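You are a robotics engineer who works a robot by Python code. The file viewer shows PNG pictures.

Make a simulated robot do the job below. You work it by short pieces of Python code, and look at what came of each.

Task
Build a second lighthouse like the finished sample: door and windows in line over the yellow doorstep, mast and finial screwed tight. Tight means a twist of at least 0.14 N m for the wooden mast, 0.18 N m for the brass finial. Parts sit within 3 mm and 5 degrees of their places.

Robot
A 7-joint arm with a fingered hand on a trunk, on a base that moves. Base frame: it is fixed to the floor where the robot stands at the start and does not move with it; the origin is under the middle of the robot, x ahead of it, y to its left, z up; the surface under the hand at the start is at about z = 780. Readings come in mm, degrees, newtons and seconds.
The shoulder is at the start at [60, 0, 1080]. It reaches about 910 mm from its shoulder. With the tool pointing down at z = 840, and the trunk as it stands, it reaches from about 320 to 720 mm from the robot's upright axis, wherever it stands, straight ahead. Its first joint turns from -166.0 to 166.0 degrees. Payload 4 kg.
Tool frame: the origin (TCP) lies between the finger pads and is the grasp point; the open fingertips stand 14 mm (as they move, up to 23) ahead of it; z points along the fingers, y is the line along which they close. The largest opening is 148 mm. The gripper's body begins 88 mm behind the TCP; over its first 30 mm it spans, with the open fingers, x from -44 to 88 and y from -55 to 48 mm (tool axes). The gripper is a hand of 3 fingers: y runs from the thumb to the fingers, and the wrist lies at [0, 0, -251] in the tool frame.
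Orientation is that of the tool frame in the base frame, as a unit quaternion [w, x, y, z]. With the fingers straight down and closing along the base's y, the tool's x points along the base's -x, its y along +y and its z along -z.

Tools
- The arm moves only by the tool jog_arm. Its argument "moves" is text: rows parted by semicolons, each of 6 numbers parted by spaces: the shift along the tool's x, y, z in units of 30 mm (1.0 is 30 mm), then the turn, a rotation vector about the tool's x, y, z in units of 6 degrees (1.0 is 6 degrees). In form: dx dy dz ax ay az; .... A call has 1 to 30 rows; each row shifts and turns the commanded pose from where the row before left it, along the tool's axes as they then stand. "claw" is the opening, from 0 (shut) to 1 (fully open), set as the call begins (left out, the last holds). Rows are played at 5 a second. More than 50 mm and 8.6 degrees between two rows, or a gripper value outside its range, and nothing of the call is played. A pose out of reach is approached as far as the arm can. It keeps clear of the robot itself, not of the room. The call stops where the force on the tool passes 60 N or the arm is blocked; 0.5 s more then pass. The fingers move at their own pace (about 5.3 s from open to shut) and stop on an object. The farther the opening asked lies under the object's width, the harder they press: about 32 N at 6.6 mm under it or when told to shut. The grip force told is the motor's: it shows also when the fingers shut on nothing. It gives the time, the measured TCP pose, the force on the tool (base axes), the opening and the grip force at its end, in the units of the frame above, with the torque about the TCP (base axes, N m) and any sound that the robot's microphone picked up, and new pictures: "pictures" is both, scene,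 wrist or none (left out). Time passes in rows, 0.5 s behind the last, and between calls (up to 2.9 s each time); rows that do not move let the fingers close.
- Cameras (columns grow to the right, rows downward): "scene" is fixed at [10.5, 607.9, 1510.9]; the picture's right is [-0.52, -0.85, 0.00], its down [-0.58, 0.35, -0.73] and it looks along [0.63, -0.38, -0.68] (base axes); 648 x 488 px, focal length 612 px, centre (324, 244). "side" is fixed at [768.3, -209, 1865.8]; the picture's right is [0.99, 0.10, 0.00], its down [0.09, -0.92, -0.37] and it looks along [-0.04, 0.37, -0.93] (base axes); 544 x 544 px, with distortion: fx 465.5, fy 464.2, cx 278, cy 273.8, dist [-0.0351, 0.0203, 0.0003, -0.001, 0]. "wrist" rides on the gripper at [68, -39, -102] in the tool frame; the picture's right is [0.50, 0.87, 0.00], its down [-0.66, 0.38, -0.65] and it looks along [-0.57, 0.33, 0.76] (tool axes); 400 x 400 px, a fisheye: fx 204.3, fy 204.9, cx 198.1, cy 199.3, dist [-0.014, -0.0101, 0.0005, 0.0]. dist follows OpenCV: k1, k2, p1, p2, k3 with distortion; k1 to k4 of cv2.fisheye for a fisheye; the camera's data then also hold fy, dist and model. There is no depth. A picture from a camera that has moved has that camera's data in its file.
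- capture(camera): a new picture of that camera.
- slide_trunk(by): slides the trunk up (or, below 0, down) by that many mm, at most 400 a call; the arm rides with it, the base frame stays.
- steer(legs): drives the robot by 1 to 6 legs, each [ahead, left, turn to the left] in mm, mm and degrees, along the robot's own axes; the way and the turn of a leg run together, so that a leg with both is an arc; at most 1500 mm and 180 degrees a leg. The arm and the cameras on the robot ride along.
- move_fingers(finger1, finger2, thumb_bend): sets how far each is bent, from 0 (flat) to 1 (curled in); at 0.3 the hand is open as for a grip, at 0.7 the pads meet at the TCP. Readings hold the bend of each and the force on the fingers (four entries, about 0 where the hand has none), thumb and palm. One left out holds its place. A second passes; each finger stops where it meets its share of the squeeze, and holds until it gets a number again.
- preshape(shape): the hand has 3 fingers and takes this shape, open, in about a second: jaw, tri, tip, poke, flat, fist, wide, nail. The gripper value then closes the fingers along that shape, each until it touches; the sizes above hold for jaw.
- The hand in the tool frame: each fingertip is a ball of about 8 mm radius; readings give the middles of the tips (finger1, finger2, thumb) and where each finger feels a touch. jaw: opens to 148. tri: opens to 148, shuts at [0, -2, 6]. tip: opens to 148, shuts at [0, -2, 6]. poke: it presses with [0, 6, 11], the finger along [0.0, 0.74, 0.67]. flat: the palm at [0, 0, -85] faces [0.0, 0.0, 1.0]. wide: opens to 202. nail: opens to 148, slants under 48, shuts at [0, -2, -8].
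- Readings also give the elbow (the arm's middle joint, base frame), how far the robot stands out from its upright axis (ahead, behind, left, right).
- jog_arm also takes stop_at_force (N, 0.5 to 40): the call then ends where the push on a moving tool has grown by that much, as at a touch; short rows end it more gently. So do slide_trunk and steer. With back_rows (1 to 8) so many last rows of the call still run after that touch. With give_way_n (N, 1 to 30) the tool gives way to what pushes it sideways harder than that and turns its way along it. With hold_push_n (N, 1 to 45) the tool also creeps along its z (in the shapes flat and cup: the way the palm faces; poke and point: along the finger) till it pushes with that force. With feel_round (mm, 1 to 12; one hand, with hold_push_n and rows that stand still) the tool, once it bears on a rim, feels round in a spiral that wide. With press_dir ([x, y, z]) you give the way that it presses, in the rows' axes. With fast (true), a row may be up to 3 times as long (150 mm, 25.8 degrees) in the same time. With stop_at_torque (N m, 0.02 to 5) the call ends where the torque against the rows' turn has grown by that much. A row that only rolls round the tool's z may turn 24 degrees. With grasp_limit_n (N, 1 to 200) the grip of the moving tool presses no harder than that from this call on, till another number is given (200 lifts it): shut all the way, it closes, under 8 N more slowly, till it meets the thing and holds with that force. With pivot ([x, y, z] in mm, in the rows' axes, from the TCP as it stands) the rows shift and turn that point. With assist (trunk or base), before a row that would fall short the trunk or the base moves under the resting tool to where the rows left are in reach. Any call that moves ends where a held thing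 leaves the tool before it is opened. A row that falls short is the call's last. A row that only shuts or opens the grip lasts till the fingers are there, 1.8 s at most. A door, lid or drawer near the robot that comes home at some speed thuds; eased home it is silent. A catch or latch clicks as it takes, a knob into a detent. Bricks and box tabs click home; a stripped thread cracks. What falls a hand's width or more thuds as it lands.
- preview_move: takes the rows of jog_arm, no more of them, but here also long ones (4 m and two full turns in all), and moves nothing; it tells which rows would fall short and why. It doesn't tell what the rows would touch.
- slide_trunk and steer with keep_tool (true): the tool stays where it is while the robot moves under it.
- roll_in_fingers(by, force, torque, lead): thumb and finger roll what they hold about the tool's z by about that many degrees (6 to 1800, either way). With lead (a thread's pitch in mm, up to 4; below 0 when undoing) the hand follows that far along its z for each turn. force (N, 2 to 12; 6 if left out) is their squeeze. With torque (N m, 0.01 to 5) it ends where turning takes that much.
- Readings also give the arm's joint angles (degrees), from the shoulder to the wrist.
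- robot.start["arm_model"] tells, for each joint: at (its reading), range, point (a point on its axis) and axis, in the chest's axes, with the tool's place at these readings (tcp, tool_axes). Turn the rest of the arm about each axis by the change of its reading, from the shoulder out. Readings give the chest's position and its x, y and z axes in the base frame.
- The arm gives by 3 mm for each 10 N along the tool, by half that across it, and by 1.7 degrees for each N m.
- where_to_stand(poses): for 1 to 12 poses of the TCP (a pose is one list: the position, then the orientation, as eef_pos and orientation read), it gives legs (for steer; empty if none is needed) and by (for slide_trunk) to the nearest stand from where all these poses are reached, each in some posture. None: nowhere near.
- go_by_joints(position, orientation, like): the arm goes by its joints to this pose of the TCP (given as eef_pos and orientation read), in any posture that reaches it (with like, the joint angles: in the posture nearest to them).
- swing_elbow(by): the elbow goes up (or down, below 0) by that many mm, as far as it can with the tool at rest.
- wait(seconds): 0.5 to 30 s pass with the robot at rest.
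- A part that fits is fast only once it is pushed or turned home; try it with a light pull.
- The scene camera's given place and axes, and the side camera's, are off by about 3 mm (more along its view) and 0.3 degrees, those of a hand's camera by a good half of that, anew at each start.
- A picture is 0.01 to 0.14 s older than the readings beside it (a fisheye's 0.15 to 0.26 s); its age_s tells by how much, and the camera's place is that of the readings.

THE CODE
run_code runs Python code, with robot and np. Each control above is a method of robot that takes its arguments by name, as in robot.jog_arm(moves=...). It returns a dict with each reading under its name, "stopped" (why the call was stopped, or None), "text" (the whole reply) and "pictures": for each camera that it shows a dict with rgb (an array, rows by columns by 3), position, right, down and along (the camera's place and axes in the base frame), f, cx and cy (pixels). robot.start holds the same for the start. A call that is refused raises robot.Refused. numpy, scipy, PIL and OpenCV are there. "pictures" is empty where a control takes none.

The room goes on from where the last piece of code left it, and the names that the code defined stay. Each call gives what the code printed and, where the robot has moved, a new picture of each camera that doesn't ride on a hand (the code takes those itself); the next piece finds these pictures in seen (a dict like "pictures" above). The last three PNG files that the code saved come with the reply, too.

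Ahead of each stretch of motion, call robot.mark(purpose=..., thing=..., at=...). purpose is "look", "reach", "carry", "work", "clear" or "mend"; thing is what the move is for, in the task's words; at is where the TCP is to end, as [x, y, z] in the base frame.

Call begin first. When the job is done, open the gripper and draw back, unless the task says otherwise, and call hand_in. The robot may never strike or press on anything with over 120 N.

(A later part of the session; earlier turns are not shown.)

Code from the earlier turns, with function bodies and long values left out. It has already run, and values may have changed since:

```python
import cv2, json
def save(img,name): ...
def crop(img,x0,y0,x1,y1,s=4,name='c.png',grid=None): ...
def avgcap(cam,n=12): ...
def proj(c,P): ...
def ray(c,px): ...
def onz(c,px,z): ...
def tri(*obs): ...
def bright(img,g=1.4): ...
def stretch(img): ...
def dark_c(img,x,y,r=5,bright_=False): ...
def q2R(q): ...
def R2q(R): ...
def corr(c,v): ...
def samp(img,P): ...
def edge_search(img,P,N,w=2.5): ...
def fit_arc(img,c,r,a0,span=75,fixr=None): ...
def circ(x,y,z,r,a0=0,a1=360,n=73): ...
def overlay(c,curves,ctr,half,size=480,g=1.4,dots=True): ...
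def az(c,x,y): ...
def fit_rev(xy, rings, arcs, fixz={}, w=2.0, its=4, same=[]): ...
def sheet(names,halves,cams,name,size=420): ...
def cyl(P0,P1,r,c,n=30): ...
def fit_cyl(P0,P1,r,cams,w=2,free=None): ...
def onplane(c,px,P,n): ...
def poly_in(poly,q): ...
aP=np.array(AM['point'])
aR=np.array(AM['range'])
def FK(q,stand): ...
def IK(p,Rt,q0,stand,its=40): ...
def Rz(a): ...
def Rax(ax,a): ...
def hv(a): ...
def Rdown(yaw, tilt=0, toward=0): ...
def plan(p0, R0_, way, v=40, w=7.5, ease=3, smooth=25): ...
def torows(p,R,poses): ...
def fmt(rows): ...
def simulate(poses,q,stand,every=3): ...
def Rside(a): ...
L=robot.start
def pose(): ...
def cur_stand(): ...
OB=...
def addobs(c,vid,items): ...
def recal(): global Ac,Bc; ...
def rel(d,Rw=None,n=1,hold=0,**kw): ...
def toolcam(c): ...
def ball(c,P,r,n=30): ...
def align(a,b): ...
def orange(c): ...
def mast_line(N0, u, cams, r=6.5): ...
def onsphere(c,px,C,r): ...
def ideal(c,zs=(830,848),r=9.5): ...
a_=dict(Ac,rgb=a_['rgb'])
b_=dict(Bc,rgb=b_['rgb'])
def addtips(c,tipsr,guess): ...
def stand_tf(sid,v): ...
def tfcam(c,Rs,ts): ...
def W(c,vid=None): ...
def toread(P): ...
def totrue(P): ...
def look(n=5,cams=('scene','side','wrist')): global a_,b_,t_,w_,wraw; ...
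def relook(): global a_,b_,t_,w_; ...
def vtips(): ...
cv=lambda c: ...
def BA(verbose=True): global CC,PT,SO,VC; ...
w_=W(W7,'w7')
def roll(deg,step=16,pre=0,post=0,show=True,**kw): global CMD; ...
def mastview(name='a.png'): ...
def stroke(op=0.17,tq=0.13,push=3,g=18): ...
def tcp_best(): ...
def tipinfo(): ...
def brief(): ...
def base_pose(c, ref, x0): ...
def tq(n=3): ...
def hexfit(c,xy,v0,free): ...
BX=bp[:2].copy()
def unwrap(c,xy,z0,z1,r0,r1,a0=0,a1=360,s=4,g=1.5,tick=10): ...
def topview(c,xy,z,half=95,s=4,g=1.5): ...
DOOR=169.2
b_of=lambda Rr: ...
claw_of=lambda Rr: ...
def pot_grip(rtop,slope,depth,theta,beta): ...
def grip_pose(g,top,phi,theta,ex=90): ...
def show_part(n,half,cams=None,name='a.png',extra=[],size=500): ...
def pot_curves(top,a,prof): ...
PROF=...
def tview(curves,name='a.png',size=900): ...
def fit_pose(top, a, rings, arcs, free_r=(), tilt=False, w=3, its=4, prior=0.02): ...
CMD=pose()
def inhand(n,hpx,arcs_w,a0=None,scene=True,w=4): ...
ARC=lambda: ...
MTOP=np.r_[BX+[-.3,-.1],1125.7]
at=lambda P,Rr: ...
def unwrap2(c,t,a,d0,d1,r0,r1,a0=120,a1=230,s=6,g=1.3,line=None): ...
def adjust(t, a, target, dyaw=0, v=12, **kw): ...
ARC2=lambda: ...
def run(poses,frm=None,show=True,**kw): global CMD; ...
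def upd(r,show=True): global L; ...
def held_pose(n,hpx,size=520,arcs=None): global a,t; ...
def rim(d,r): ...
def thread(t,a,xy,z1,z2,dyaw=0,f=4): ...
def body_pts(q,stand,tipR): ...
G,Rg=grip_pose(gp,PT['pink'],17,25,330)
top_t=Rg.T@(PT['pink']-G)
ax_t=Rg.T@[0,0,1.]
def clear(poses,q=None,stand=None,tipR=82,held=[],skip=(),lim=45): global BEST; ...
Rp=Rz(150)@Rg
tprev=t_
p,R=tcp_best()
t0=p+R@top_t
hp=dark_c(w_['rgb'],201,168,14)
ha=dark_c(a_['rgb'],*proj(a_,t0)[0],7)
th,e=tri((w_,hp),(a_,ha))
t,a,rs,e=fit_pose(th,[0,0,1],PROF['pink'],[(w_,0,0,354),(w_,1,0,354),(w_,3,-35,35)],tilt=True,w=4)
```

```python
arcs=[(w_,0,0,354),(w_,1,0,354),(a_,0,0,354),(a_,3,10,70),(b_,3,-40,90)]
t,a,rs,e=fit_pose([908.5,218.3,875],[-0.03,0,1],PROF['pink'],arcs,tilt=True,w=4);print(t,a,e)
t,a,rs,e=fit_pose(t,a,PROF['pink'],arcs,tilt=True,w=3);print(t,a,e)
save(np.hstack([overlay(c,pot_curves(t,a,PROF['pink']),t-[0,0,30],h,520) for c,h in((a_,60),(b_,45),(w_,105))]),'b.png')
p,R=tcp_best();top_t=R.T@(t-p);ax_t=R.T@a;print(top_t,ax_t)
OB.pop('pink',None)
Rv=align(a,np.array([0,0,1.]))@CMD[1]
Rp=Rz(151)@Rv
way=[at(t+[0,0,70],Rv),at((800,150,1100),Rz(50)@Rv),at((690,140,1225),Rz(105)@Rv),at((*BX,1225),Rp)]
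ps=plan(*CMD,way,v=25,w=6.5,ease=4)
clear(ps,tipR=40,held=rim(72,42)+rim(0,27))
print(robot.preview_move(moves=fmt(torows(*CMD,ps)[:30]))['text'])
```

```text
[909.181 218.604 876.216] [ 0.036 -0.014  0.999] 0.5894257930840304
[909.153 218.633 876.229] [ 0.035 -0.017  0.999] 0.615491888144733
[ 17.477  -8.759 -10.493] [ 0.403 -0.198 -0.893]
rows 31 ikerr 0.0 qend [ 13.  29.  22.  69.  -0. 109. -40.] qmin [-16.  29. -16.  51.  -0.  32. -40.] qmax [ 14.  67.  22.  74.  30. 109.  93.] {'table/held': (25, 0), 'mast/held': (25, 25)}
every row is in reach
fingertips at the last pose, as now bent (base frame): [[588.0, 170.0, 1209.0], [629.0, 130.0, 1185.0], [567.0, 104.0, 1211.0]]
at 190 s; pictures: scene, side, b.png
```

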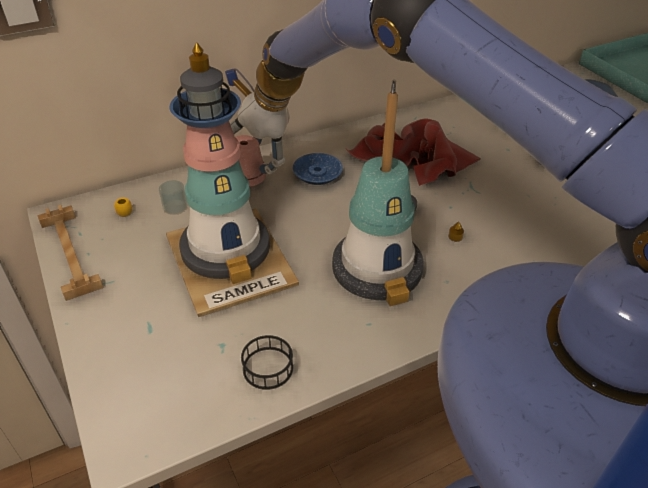

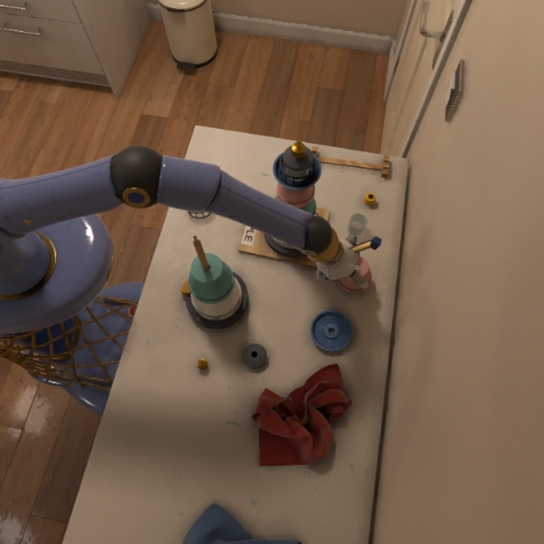

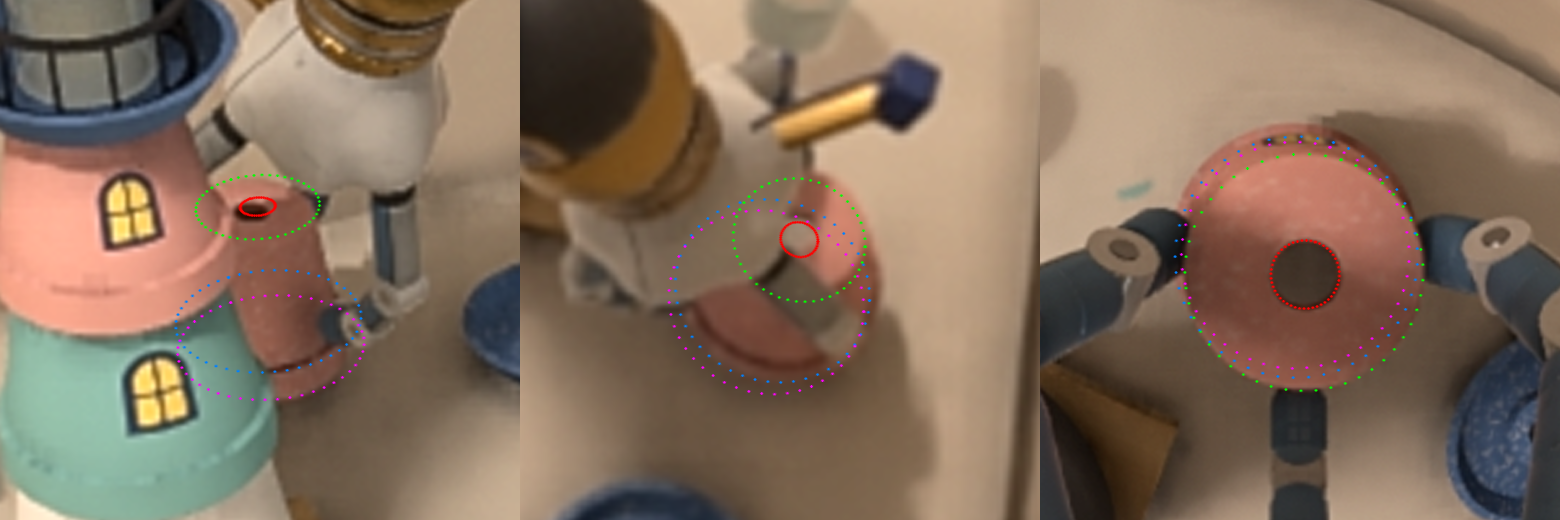

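```python
arcs=[(w_,0,0,354),(w_,1,0,354),(a_,0,0,354),(a_,3,10,70),(b_,3,-40,90)]
t,a,rs,e=fit_pose([908.5,218.3,875],[-0.06,-0.08,1],PROF['pink'],arcs,tilt=True,w=3);print(t,a,e)
save(np.hstack([overlay(c,pot_curves(t,a,PROF['pink']),t-[0,0,30],h,520) for c,h in((a_,60),(b_,45),(w_,105))]),'b.png')
p,R=tcp_best();top_t=R.T@(t-p);ax_t=R.T@a;print(top_t,ax_t)
for tp in L['fingertips']:
    x=p+R@np.array(tp)-t;print('depth',-x@a,'r',np.linalg.norm(x-(x@a)*a),np.degrees(np.arctan2(x[1],x[0])))
```

```text
[909.033 218.341 876.849] [-0.01  -0.098  0.995] 0.5564937192283679
[ 17.67   -8.586 -11.138] [ 0.381 -0.112 -0.918]
depth 15.540637193978158 r 30.2012084288246 -64.51282695074885
depth 37.55710184235382 r 45.91546585938336 -165.08407556713746
depth 18.515269497597835 r 39.458280207102355 92.15183044713643
at 190 s; pictures: b.png
```

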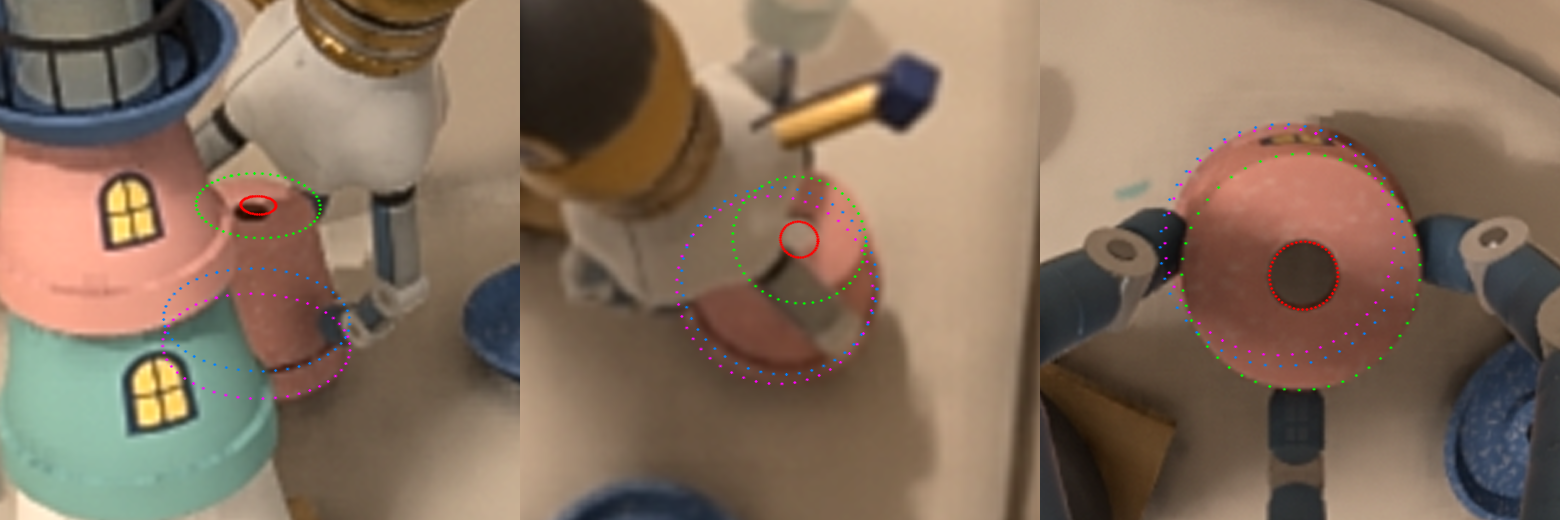

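```python
a=np.array([-0.04,-0.04,1]);a/=np.linalg.norm(a);p,R=tcp_best();top_t=R.T@(t-p);ax_t=R.T@a
Rv=align(a,np.array([0,0,1.]))@CMD[1];Rp=Rz(151)@Rv
way=[at(t+[0,0,70],CMD[1]),at((800,150,1100),Rz(50)@Rv),at((690,140,1228),Rz(105)@Rv),at((*BX,1228),Rp),at((*BX,1146),Rp)]
ps=plan(*CMD,way,v=26,w=7,ease=4,smooth=15)
clear(ps,tipR=40,held=rim(72,42)+rim(0,27))
robot.mark(purpose='carry',thing='pink pot',at=[float(x) for x in ps[-1][0]])
r=run(ps[:4],frm=CMD,grasp_limit_n=32)
print(r['finger forces'])
```

```text
rows 33 ikerr 0.0 qend [ 12.  27.  18.  84.  -0.  91. -43.] qmin [-15.  25. -16.  53.  -0.  32. -43.] qmax [ 12.  67.  18.  84.  30. 105.  93.] {'table/held': (25, 0), 'mast/fing': (21, 32), 'mast/held': (26, 32)}
t 191.0 stop  | p [896.2, 215.4, 909.9] F [-0.1, -0.2, -1.6] T [-0.03, -0.03, -0.02] open 52.8 grip 14.1 
  bend [0.5, 0.54, 0.55] ff [14.3, 0.0, 0.1, 0.0, 14.4, 0.1] tips [[37.2, 26.2, 9.0], [-32.4, 18.4, 5.7], [0.0, -31.3, 3.6]] 
  q [-15.4, 62.4, -15.8, 60.6, 29.0, 35.6, 93.3] {'touch': [[33.3, 22.7, 8.9], None, [1.8, -25.9, 5.2]]}
  err [ 0.196 -0.487  1.525] [-0.14  -0.036 -0.088]
[14.3, 0.0, 0.1, 0.0, 14.4, 0.1]
at 191 s; pictures: scene, side
```

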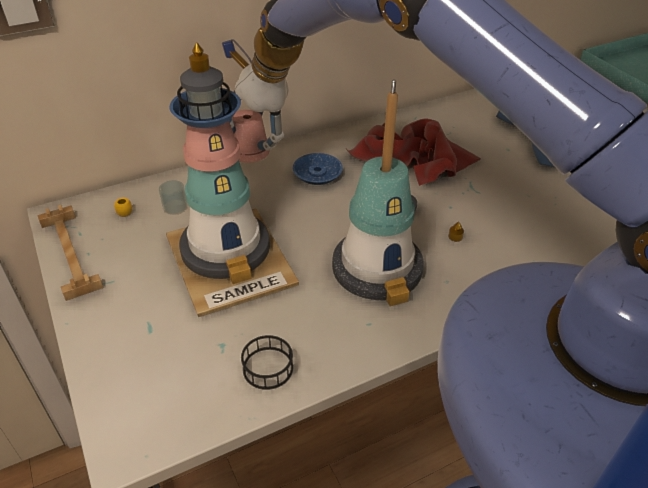

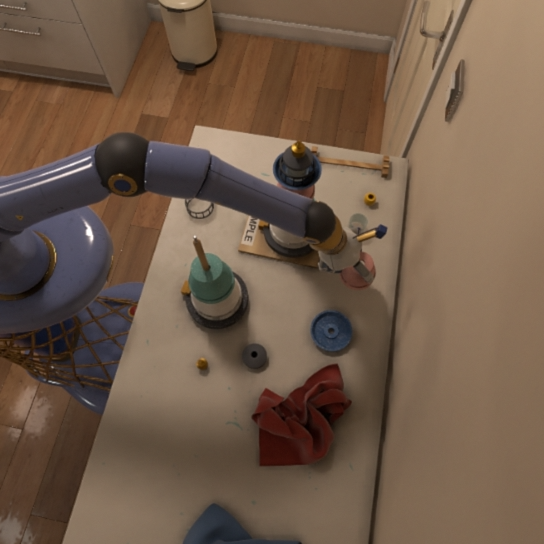

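```python
look()
p,R=tcp_best();t0=p+R@(top_t+[4,10.8,0]);print(t0,proj(w_,t0))
hp=dark_c(w_['rgb'],*proj(w_,t0)[0],20);ha=dark_c(a_['rgb'],*proj(a_,t0)[0],7);th,e=tri((w_,hp),(a_,ha));print(th,e,hp)
arcs=[(w_,0,0,354),(w_,1,0,354),(a_,0,0,354),(a_,3,10,70),(b_,3,-40,90)]
t,a,rs,e=fit_pose(onz(w_,hp,t0[2]),[-0.03,0,1],PROF['pink'],arcs,tilt=True,w=3);print(t,a,e)
save(np.hstack([overlay(c,pot_curves(t,a,PROF['pink']),t-[0,0,30],h,520) for c,h in((a_,60),(b_,45),(w_,105))]),'b.png')
```

```text
[911.099 205.776 928.101] [[220.811 171.803]]
[908.257 207.938 926.81 ] [array([-4.65, -3.29]), array([ 1.66, -0.51])] [219.93  178.448]
[908.776 206.599 926.511] [0.181 0.316 0.931] 0.5322834042312389
at 191 s; pictures: b.png
```

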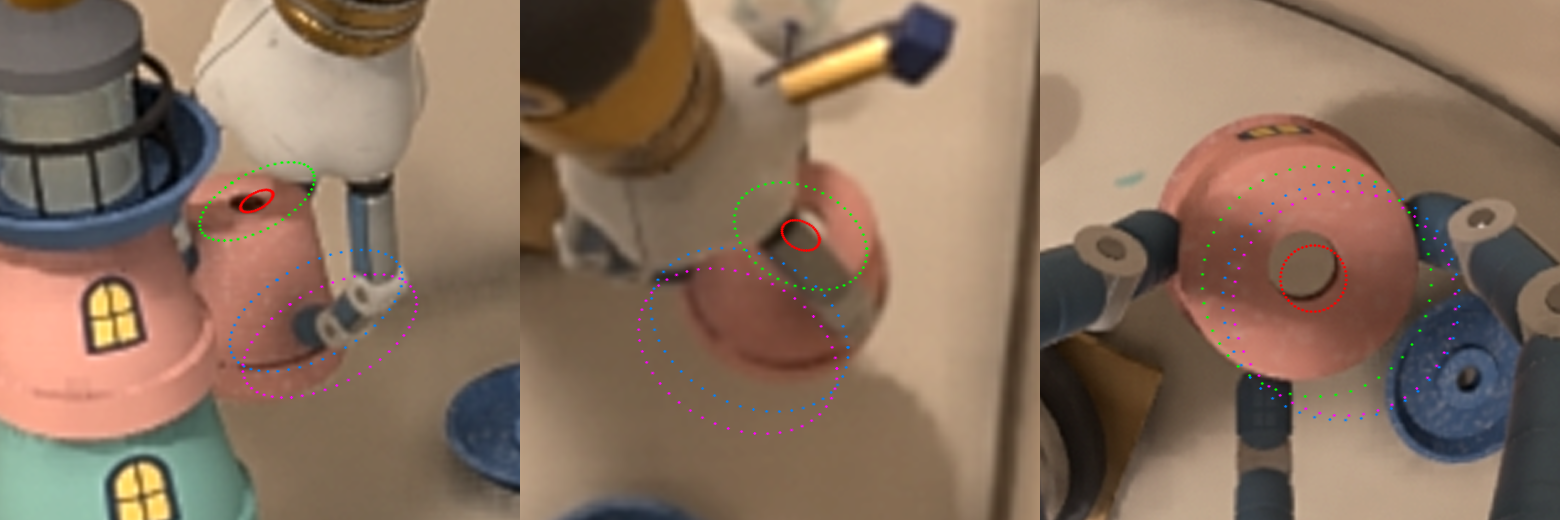

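```python
hp=proj(w_,t)[0]+[-4.4,-4.8];th,e=tri((w_,hp),(a_,ha));print(th,e)
t,a,rs,e=fit_pose(onz(w_,hp,th[2]),[-0.04,-0.04,1],PROF['pink'],arcs,tilt=True,w=2.5);print(t,a,e)
save(np.hstack([overlay(c,pot_curves(t,a,PROF['pink']),t-[0,0,30],h,520) for c,h in((a_,60),(b_,45),(w_,105))]),'b.png')
p,R=tcp_best();top_t=R.T@(t-p);ax_t=R.T@a;print(top_t,ax_t)
```

```text
[910.581 209.929 925.265] [array([-0.47, -0.35]), array([ 0.17, -0.04])]
[911.098 209.894 925.437] [-0.019 -0.088  0.996] 0.3534054659600239
[19.662 -1.186 -8.228] [ 0.372 -0.12  -0.921]
at 191 s; pictures: b.png
```

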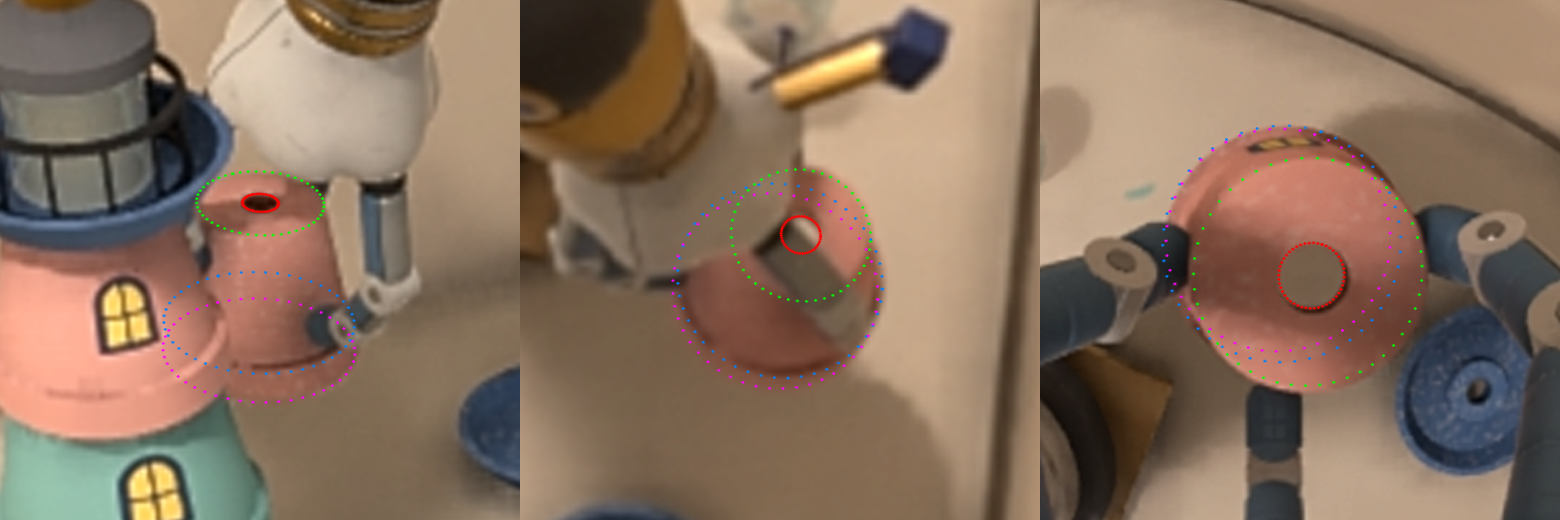

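```python
pc=proj(w_,t-[0,0,30])[0];wp=np.array([int(pc[0]-105),int(pc[1]-105)])+np.array([1285-1040,146])/2.476
Wp=onplane(w_,wp,t-30*a,a)-(t-30*a);wa=np.degrees(np.arctan2(Wp[1],Wp[0]));print('window',wa,np.linalg.norm(Wp))
Rv=align(a,np.array([0,0,1.]))@CMD[1];dy=DOOR-wa;Rp=Rz(dy)@Rv
way=[at(t+[-5,-3,25],CMD[1]),at((800,150,1100),Rz(dy/3)@Rv),at((690,140,1228),Rz(dy*.7)@Rv),at((*BX,1228),Rp),at((*BX,1144),Rp)]
ps=plan(*CMD,way,v=27,w=7.3,ease=3,smooth=15)
q=clear(ps,tipR=40,held=rim(72,42)+rim(0,27))
assert 135<dy<165 and min(v[0] for v in BEST.values())>10
robot.mark(purpose='carry',thing='pink pot',at=[float(x) for x in ps[-1][0]])
r=run(ps,frm=CMD)
look();p,R=tcp_best();t=p+R@top_t;a=R@ax_t;print(t,a)
save(np.hstack([overlay(c,pot_curves(t,a,PROF['pink']),t-[0,0,30],h,520) for c,h in((a_,60),(b_,45),(w_,105))]),'b.png')
```

```text
window 21.753250701910726 31.383223003844908
rows 28 ikerr 0.0 qend [ 15.  26.  18.  86.   3.  90. -43.] qmin [-15.  24. -16.  60.   3.  36. -43.] qmax [ 15.  62.  18.  86.  29. 104.  93.] {'mast/fing': (15, 27), 'mast/held': (25, 27)}
t 196.9 stop  | p [595.5, 129.5, 1129.0] F [0.5, 0.1, -1.4] T [-0.06, 0.0, 0.02] open 52.8 grip 14.5 
  bend [0.49, 0.54, 0.55] ff [14.1, 0.1, 0.0, 0.0, 14.4, 0.0] tips [[37.2, 26.2, 9.0], [-32.4, 18.4, 5.7], [0.9, -30.7, 3.3]] 
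  q [14.5, 25.3, 17.3, 86.2, 3.2, 89.5, -43.5] {'touch': [[32.7, 22.7, 8.9], None, [2.1, -25.7, 3.7]]}
  err [ 0.082 -0.709 -0.005] [-0.42  -0.368 -0.221]
[ 584.49   141.574 1143.726] [-0.007  0.01   1.   ]
at 197 s; pictures: scene, side, b.png
```

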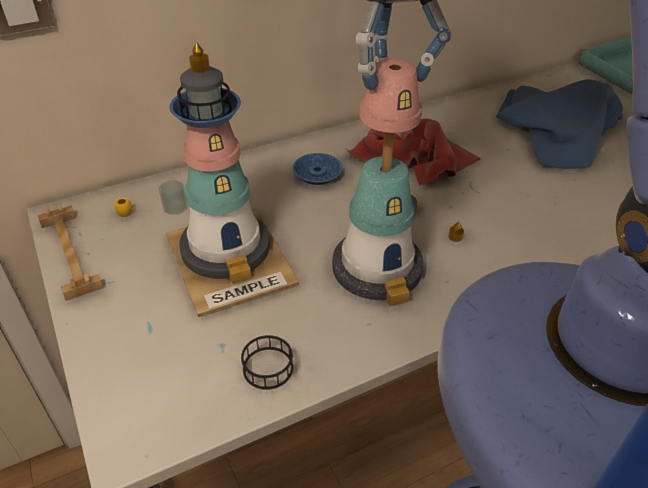

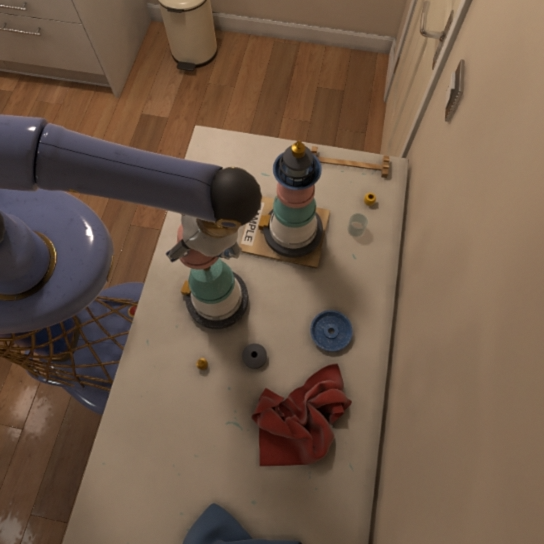

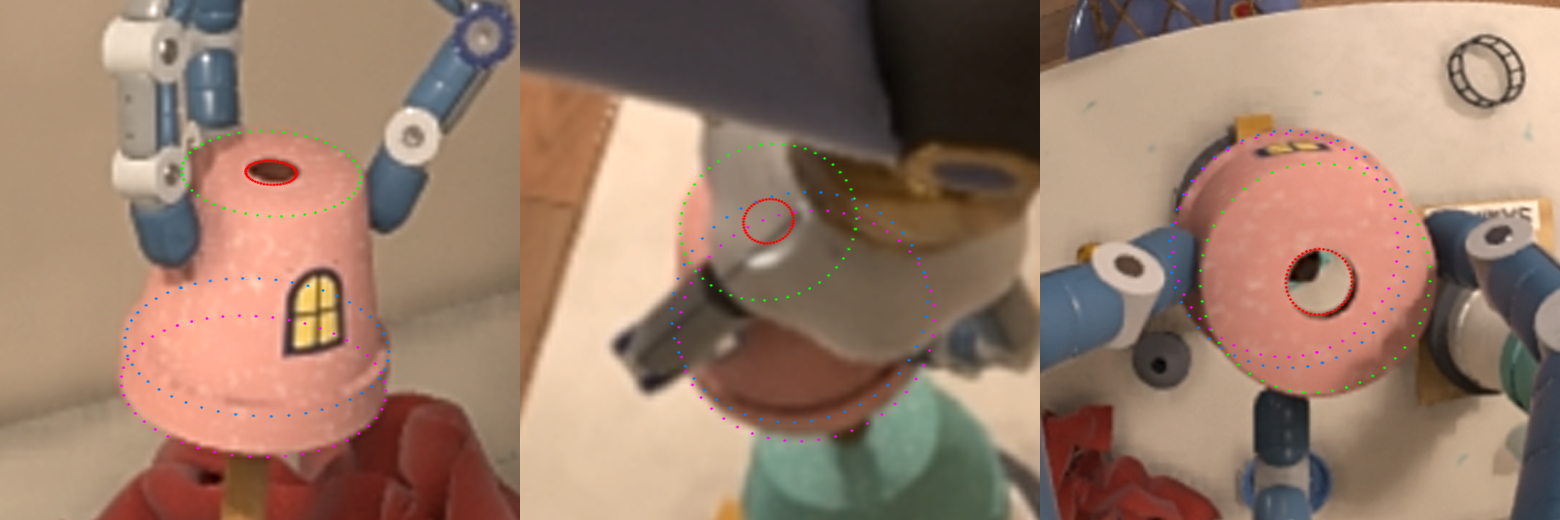

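```python
arcs=[(w_,0,0,354),(w_,1,0,354),(a_,0,0,354),(a_,1,120,200),(a_,3,-80,80),(b_,3,-50,30)]
t,a,rs,e=fit_pose(t,a,PROF['pink'],arcs,tilt=True,w=2.5);print(t,a,e)
M=np.array(MTOP)
ims=[overlay(c,pot_curves(t,a,PROF['pink'])+[circ(*M,2.5,n=20)],t-[0,0,d],h,520) for c,h,d in((a_,60,30),(b_,45,30),(w_,30,0))]
save(np.hstack(ims),'b.png')
u1=unwrap2(a_,t,a,0,58,27,37,line=DOOR);u2=unwrap2(a_,np.r_[BX,984],np.array([0,0,1.]),0,71,33,45,line=DOOR)
save(np.vstack([u1,u2]),'a.png')
```

```text
[ 584.44   141.532 1144.482] [ 0.007 -0.01   1.   ] 0.47763901131489306
at 197 s; pictures: b.png, a.png
```

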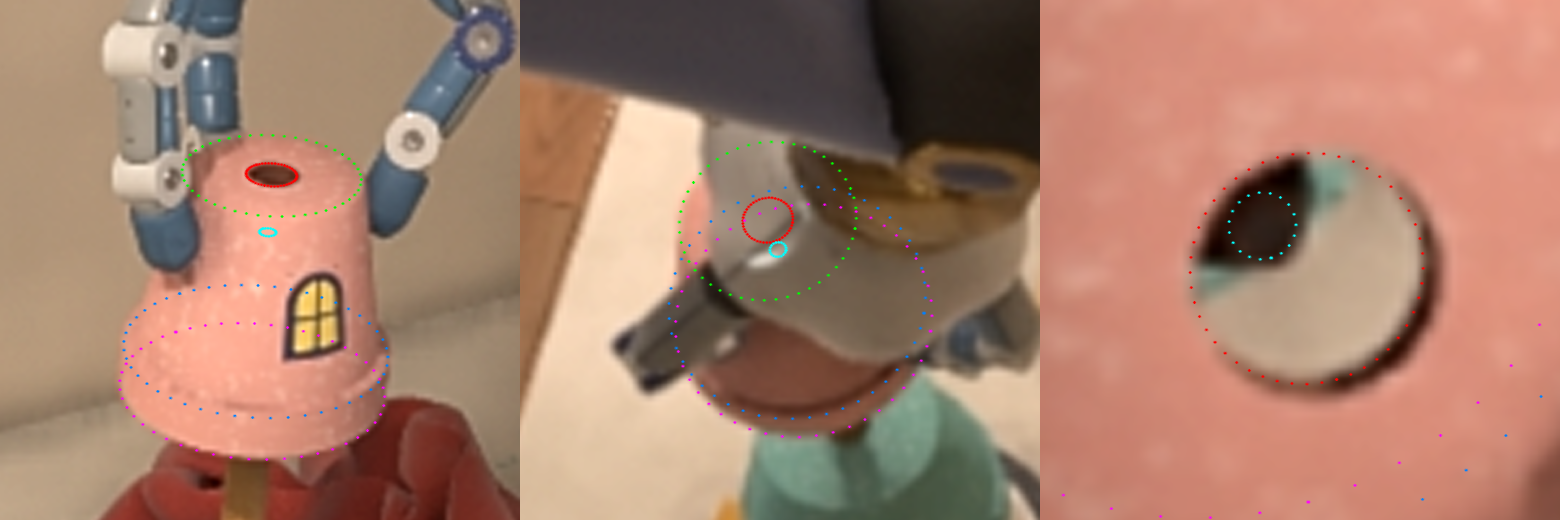

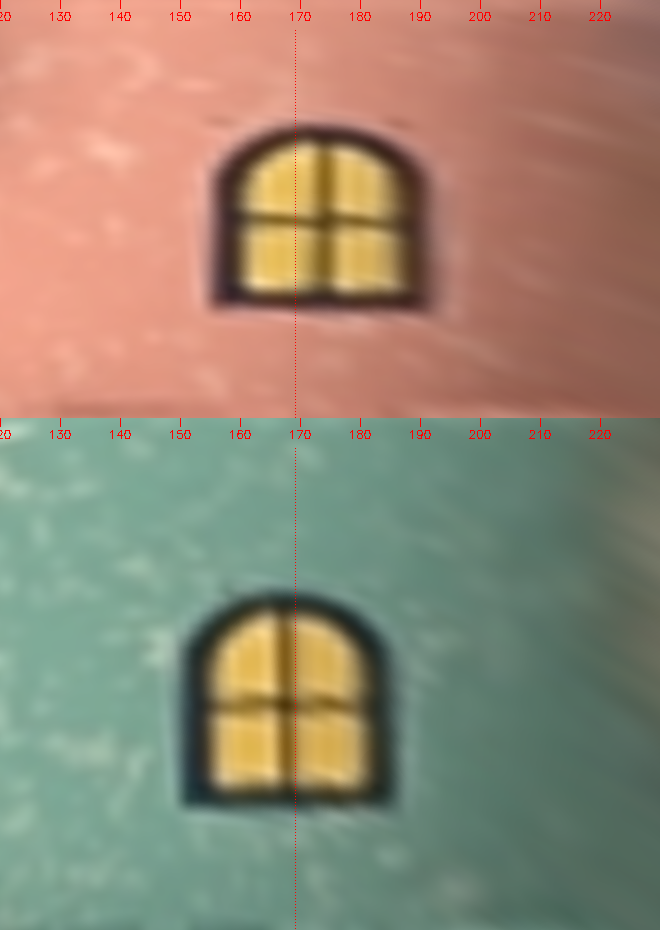

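```python
t2=onz(w_,proj(w_,t)[0]+[0.7,0.6],t[2]);print(t2)
robot.mark(purpose='carry',thing='pink pot',at=[595.5,129.5,1030])
r=thread(t2,a,M[:2],1122,1070,dyaw=-5,f=4)
p,R=tcp_best()
look();p,R=tcp_best();t=p+R@top_t;a=R@ax_t;print(t,a)
arcs=[(w_,1,0,354),(a_,1,120,170),(a_,1,190,230),(a_,3,-80,80),(b_,3,-50,30)]
t,a,rs,e=fit_pose(t,a,PROF['pink'],arcs,tilt=True,w=2.5);print(t,a,e)
save(np.hstack([overlay(c,pot_curves(t,a,PROF['pink'])+[circ(*M,2.5,n=20)],t-[0,0,d],h,520) for c,h,d in((a_,80,0),(b_,45,30),(w_,200,0))]),'b.png')
save(unwrap2(a_,t,a,0,58,27,37,line=DOOR),'a.png')
```

```text
[ 584.874  141.821 1144.482]
t 200.5 stop  | p [594.2, 127.8, 1055.1] F [0.1, 0.1, -1.2] T [0.03, -0.02, -0.03] open 52.8 grip 13.7 
  bend [0.49, 0.54, 0.55] ff [14.3, 0.0, 0.1, 0.0, 14.4, 0.0] tips [[37.2, 26.2, 9.0], [-32.4, 18.4, 5.7], [0.9, -30.7, 3.3]] 
  q [14.7, 28.9, 15.8, 94.4, 3.6, 77.0, -41.6] {'touch': [[32.6, 24.0, 8.7], None, [1.0, -26.5, 4.3]]}
  err [ 0.08  -0.547  0.389] [ 0.023 -0.205 -0.037]
[ 584.75   140.094 1069.835] [-0.008  0.014  1.   ]
[ 584.791  139.775 1070.136] [ 0.005 -0.004  1.   ] 0.5198834930346852
at 201 s; pictures: scene, side, b.png, a.png
```

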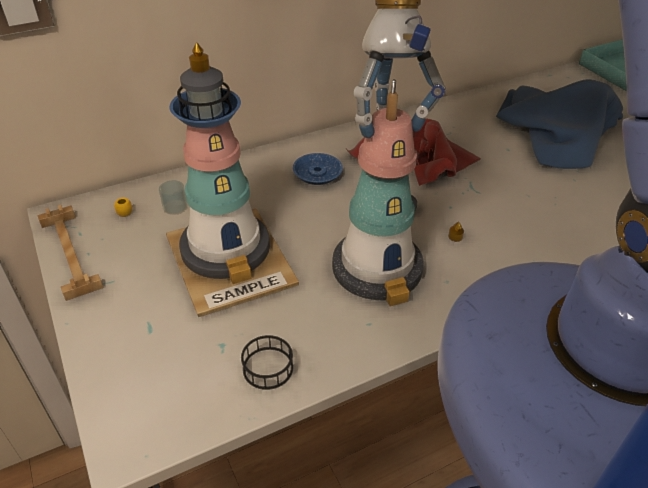

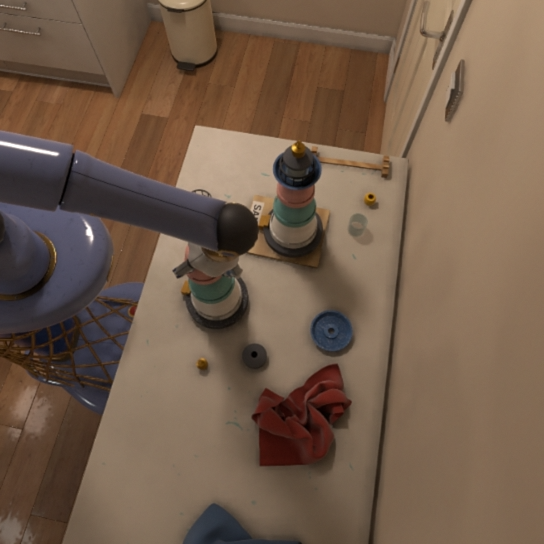

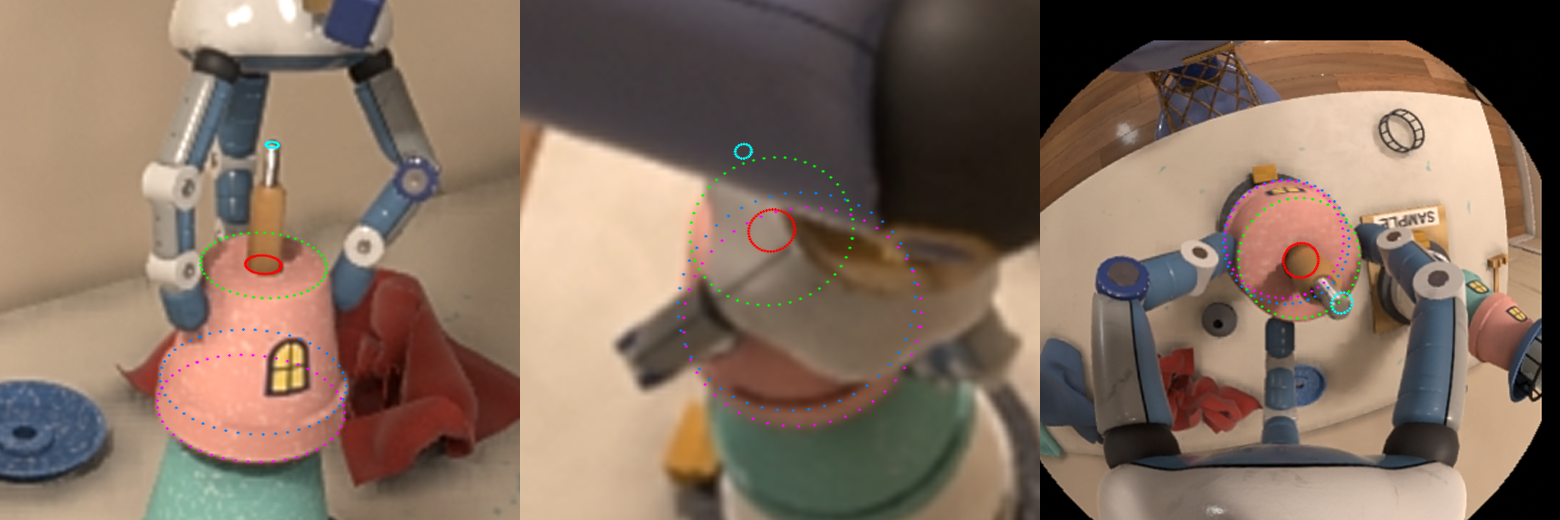

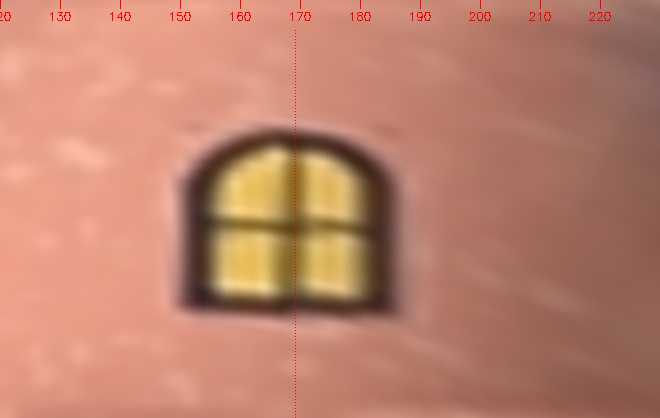

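```python
r=rel([0,0.8,-29],n=8,stop_at_force=4)
look();p,R=tcp_best();t=p+R@top_t;a=R@ax_t;print(t,a)
t,a,rs,e=fit_pose(t,a,PROF['pink'],arcs,tilt=True,w=2.5);print(t,a,e)
save(np.hstack([overlay(c,pot_curves(t,a,PROF['pink'])+[circ(*M,2.5,n=20)],t-[0,0,d],h,520) for c,h,d in((a_,80,0),(b_,45,30),(w_,200,0))]),'b.png')
save(unwrap2(a_,t,a,0,58,27,37,line=DOOR),'a.png')
```

```text
t 202.9 stop stopped in row 8: the force on the tool changed by as much as was aske | p [593.2, 128.5, 1028.3] F [1.0, 0.4, -1.0] T [-0.05, 0.01, -0.02] open 52.8 grip 14.2 
  bend [0.49, 0.54, 0.55] ff [14.2, 0.0, 0.1, 0.1, 14.3, 0.0] tips [[36.9, 27.1, 8.5], [-32.4, 18.4, 5.7], [0.9, -30.7, 3.3]] 
  q [14.4, 31.0, 15.6, 96.0, 3.2, 73.2, -41.8] {'touch': [[33.4, 22.6, 8.3], None, [2.3, -25.9, 4.6]]}
[ 584.368  140.883 1043.32 ] [-0.008  0.015  1.   ]
[ 584.136  140.653 1044.561] [ 0.042 -0.009  0.999] 0.5438663365534467
at 203 s; pictures: scene, side, b.png, a.png
```

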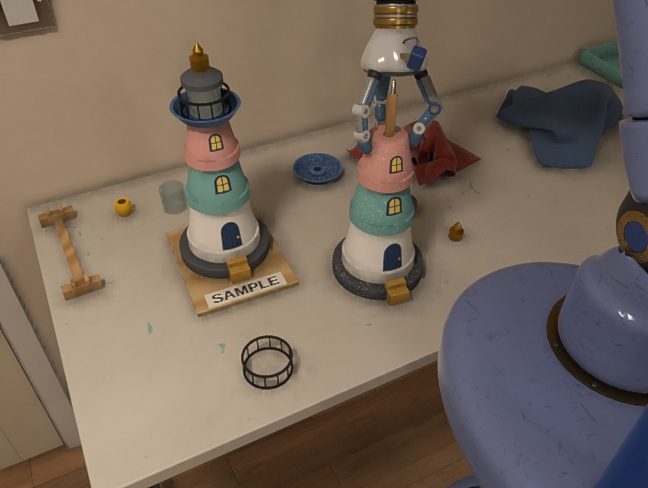

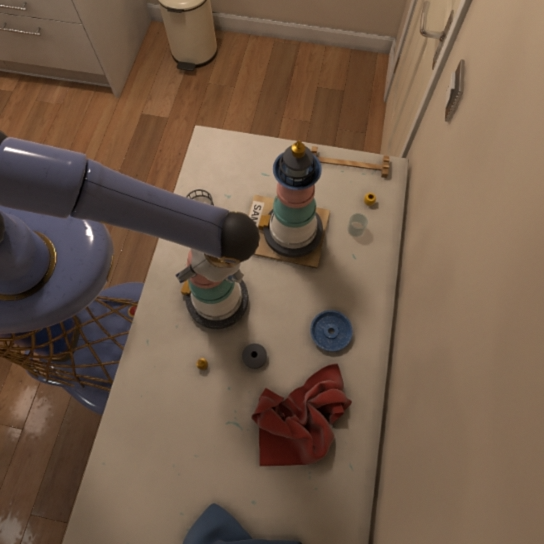

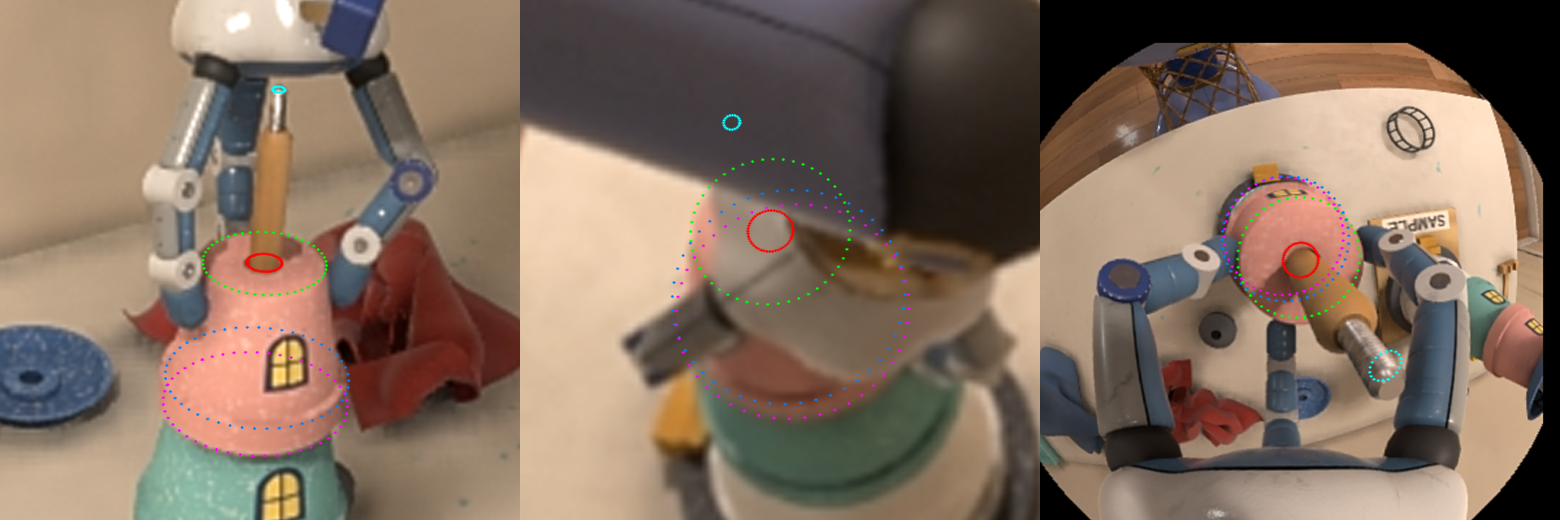

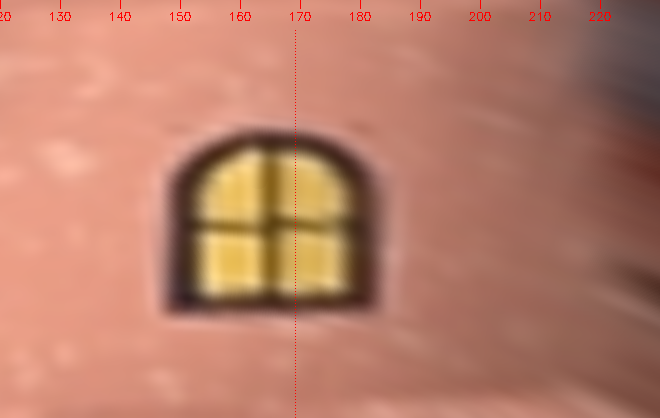

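```python
Z=np.array([0,0,1.])
u1=unwrap2(a_,np.r_[BX,1044],Z,0,58,27,37,line=DOOR);u2=unwrap2(w_,np.r_[BX,1044],Z,0,58,27,37,line=DOOR)
u3=unwrap2(a_,np.r_[BX,984],Z,0,71,33,45,line=DOOR);u4=unwrap2(a_,np.r_[BX,907],Z,20,100,45,58,line=DOOR)
save(np.vstack([u1,u2,u3,u4]),'a.png')
print(L['stopped'])
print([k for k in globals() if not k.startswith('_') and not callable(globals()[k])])
```

```text
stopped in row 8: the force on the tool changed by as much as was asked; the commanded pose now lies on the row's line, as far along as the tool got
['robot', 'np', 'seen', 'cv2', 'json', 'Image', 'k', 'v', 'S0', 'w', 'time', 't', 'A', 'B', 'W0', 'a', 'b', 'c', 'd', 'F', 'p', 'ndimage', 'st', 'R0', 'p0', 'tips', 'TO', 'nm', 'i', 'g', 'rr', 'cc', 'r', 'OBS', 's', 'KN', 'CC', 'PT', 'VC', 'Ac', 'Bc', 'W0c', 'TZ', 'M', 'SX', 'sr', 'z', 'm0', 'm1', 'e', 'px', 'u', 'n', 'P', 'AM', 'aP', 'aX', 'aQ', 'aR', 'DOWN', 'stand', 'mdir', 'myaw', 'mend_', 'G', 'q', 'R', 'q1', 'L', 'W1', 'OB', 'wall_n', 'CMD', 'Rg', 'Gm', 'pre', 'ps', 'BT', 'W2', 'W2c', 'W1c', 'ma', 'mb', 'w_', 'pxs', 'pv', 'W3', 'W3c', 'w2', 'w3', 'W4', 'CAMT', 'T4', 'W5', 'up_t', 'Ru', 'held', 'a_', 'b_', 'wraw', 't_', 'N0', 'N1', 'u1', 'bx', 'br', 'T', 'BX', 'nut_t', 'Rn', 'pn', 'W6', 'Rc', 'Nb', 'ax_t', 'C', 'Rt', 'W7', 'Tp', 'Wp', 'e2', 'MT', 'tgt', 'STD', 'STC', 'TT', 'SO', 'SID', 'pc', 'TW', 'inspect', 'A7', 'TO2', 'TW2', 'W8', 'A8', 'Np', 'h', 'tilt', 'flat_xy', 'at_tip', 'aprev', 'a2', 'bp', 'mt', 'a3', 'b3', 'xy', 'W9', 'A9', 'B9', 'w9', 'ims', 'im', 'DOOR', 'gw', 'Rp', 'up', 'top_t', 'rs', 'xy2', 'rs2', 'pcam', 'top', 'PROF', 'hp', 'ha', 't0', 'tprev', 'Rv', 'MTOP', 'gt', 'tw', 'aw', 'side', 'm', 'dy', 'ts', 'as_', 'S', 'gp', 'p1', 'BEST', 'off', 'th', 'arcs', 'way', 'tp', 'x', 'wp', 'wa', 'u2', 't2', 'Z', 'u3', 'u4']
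at 203 s; pictures: a.png
```

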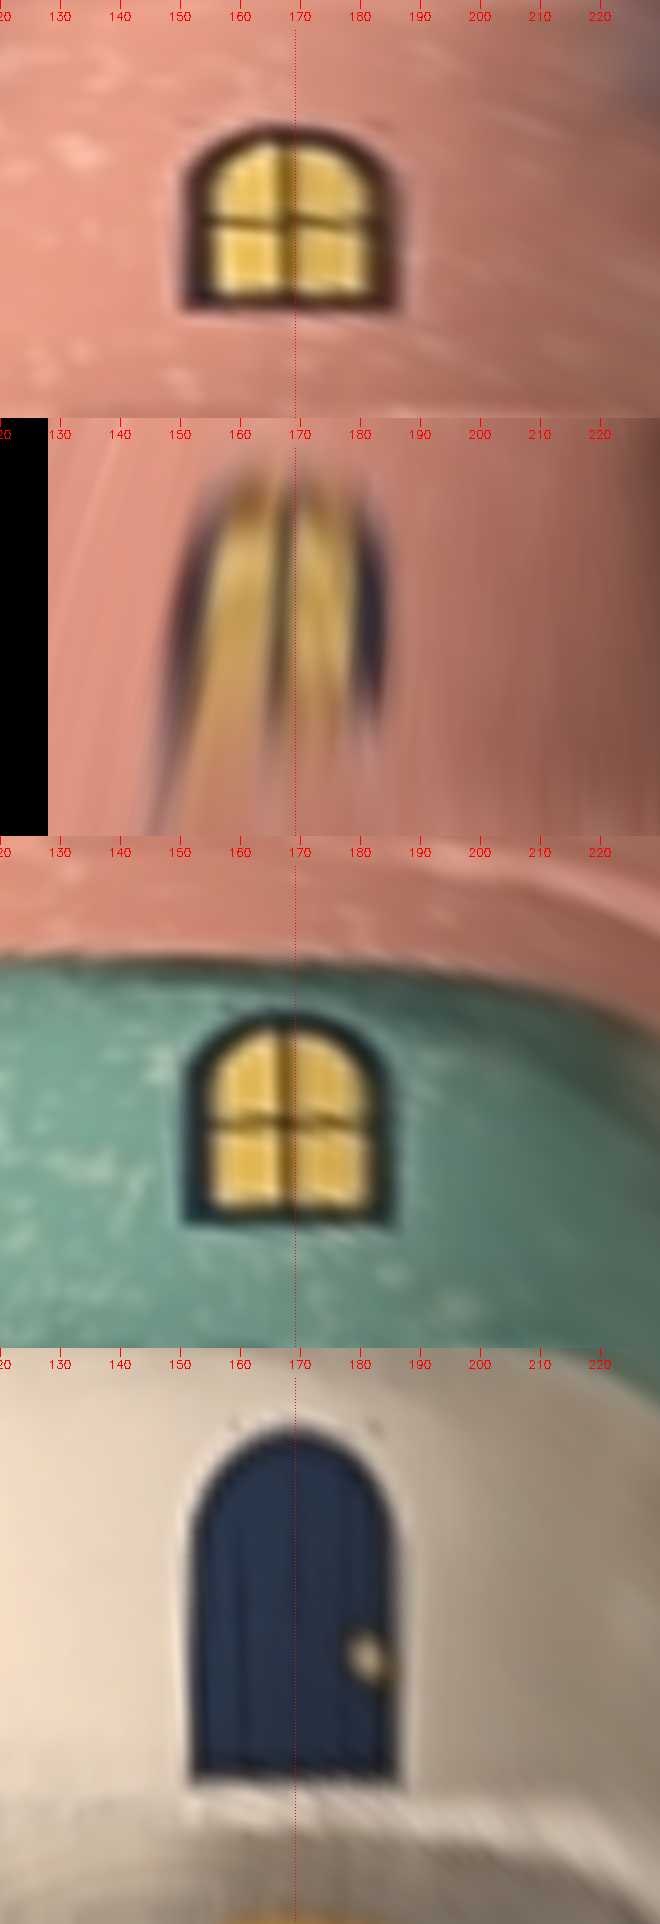

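```python
bx,by=map(float,BX)
OB['tower']=[(bx,by,60,822),(bx,by,51,915),(bx,by,42,990),(bx,by,35,1020),(bx,by,30,1045)]
Sc=np.array([865.8,88.3,794.])
def prev(ps):
    return robot.preview_move(moves=fmt(torows(*pose(),ps)))['text'].split('\n')[:3]
for tilt,off in((0,20),(2,20),(3,20),(4,20),(5,20)):
    Rg=Rdown(-31.5,tilt,-1.5);G=Sc-off*hv(-1.5)-Rg@[0,0,5]
    q,e=IK(G,Rg,[-10,70,0,40,0,60,-50],cur_stand());print(tilt,off,np.round(q),round(e,2),prev([(np.array([700,100,1100.]),Rg),(G+[0,0,60],Rg),(G,Rg)]))
print(aR,aP)
crop(bright(a_['rgb']),165,60,245,140,7,None);save(np.hstack([crop(bright(a_['rgb']),165,60,245,140,7,None),crop(bright(a_['rgb'],1.8),278,130,358,210,7,None)]),'a.png')
```

```text
0 20 [  1.  88.  -0.  23.   0.  70. -60.] 0.01 ['every row is in reach', 'fingertips at the last pose, as now bent (base frame): [[830.0, 130.0, 791.0], [885.0, 87.0, 794.0], [831.0, 62.0, 797.0]]']
2 20 [  1.  82.  -0.  34.   0.  62. -60.] 0.01 ['every row is in reach', 'fingertips at the last pose, as now bent (base frame): [[830.0, 130.0, 791.0], [885.0, 87.0, 796.0], [831.0, 62.0, 797.0]]']
3 20 [  1.  80.   0.  38.  -0.  59. -60.] 0.0 ['every row is in reach', 'fingertips at the last pose, as now bent (base frame): [[830.0, 130.0, 790.0], [885.0, 87.0, 796.0], [831.0, 62.0, 796.0]]']
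4 20 [  1.  79.   0.  41.  -0.  56. -60.] 0.0 ['every row is in reach', 'fingertips at the last pose, as now bent (base frame): [[830.0, 130.0, 790.0], [885.0, 87.0, 797.0], [831.0, 62.0, 796.0]]']
5 20 [  1.  78.   0.  44.  -0.  54. -60.] 0.0 ['every row is in reach', 'fingertips at the last pose, as now bent (base frame): [[830.0, 130.0, 790.0], [885.0, 87.0, 798.0], [831.0, 62.0, 796.0]]']
[[-164.  164.]
 [ -84.  118.]
 [-147.  147.]
 [   2.  147.]
 [-164.  164.]
 [-115.  115.]
 [-172.  172.]] [[  60.    -0.1 -161.7]
 [  60.    -0.1    0.2]
 [  56.7   -0.3  101.1]
 [  85.4   -1.3  337.8]
 [ 191.7   -2.9  310.5]
 [ 374.3   -5.5  188.1]
 [ 374.3   -5.5  118.1]]
at 203 s; pictures: scene, side, a.png
```

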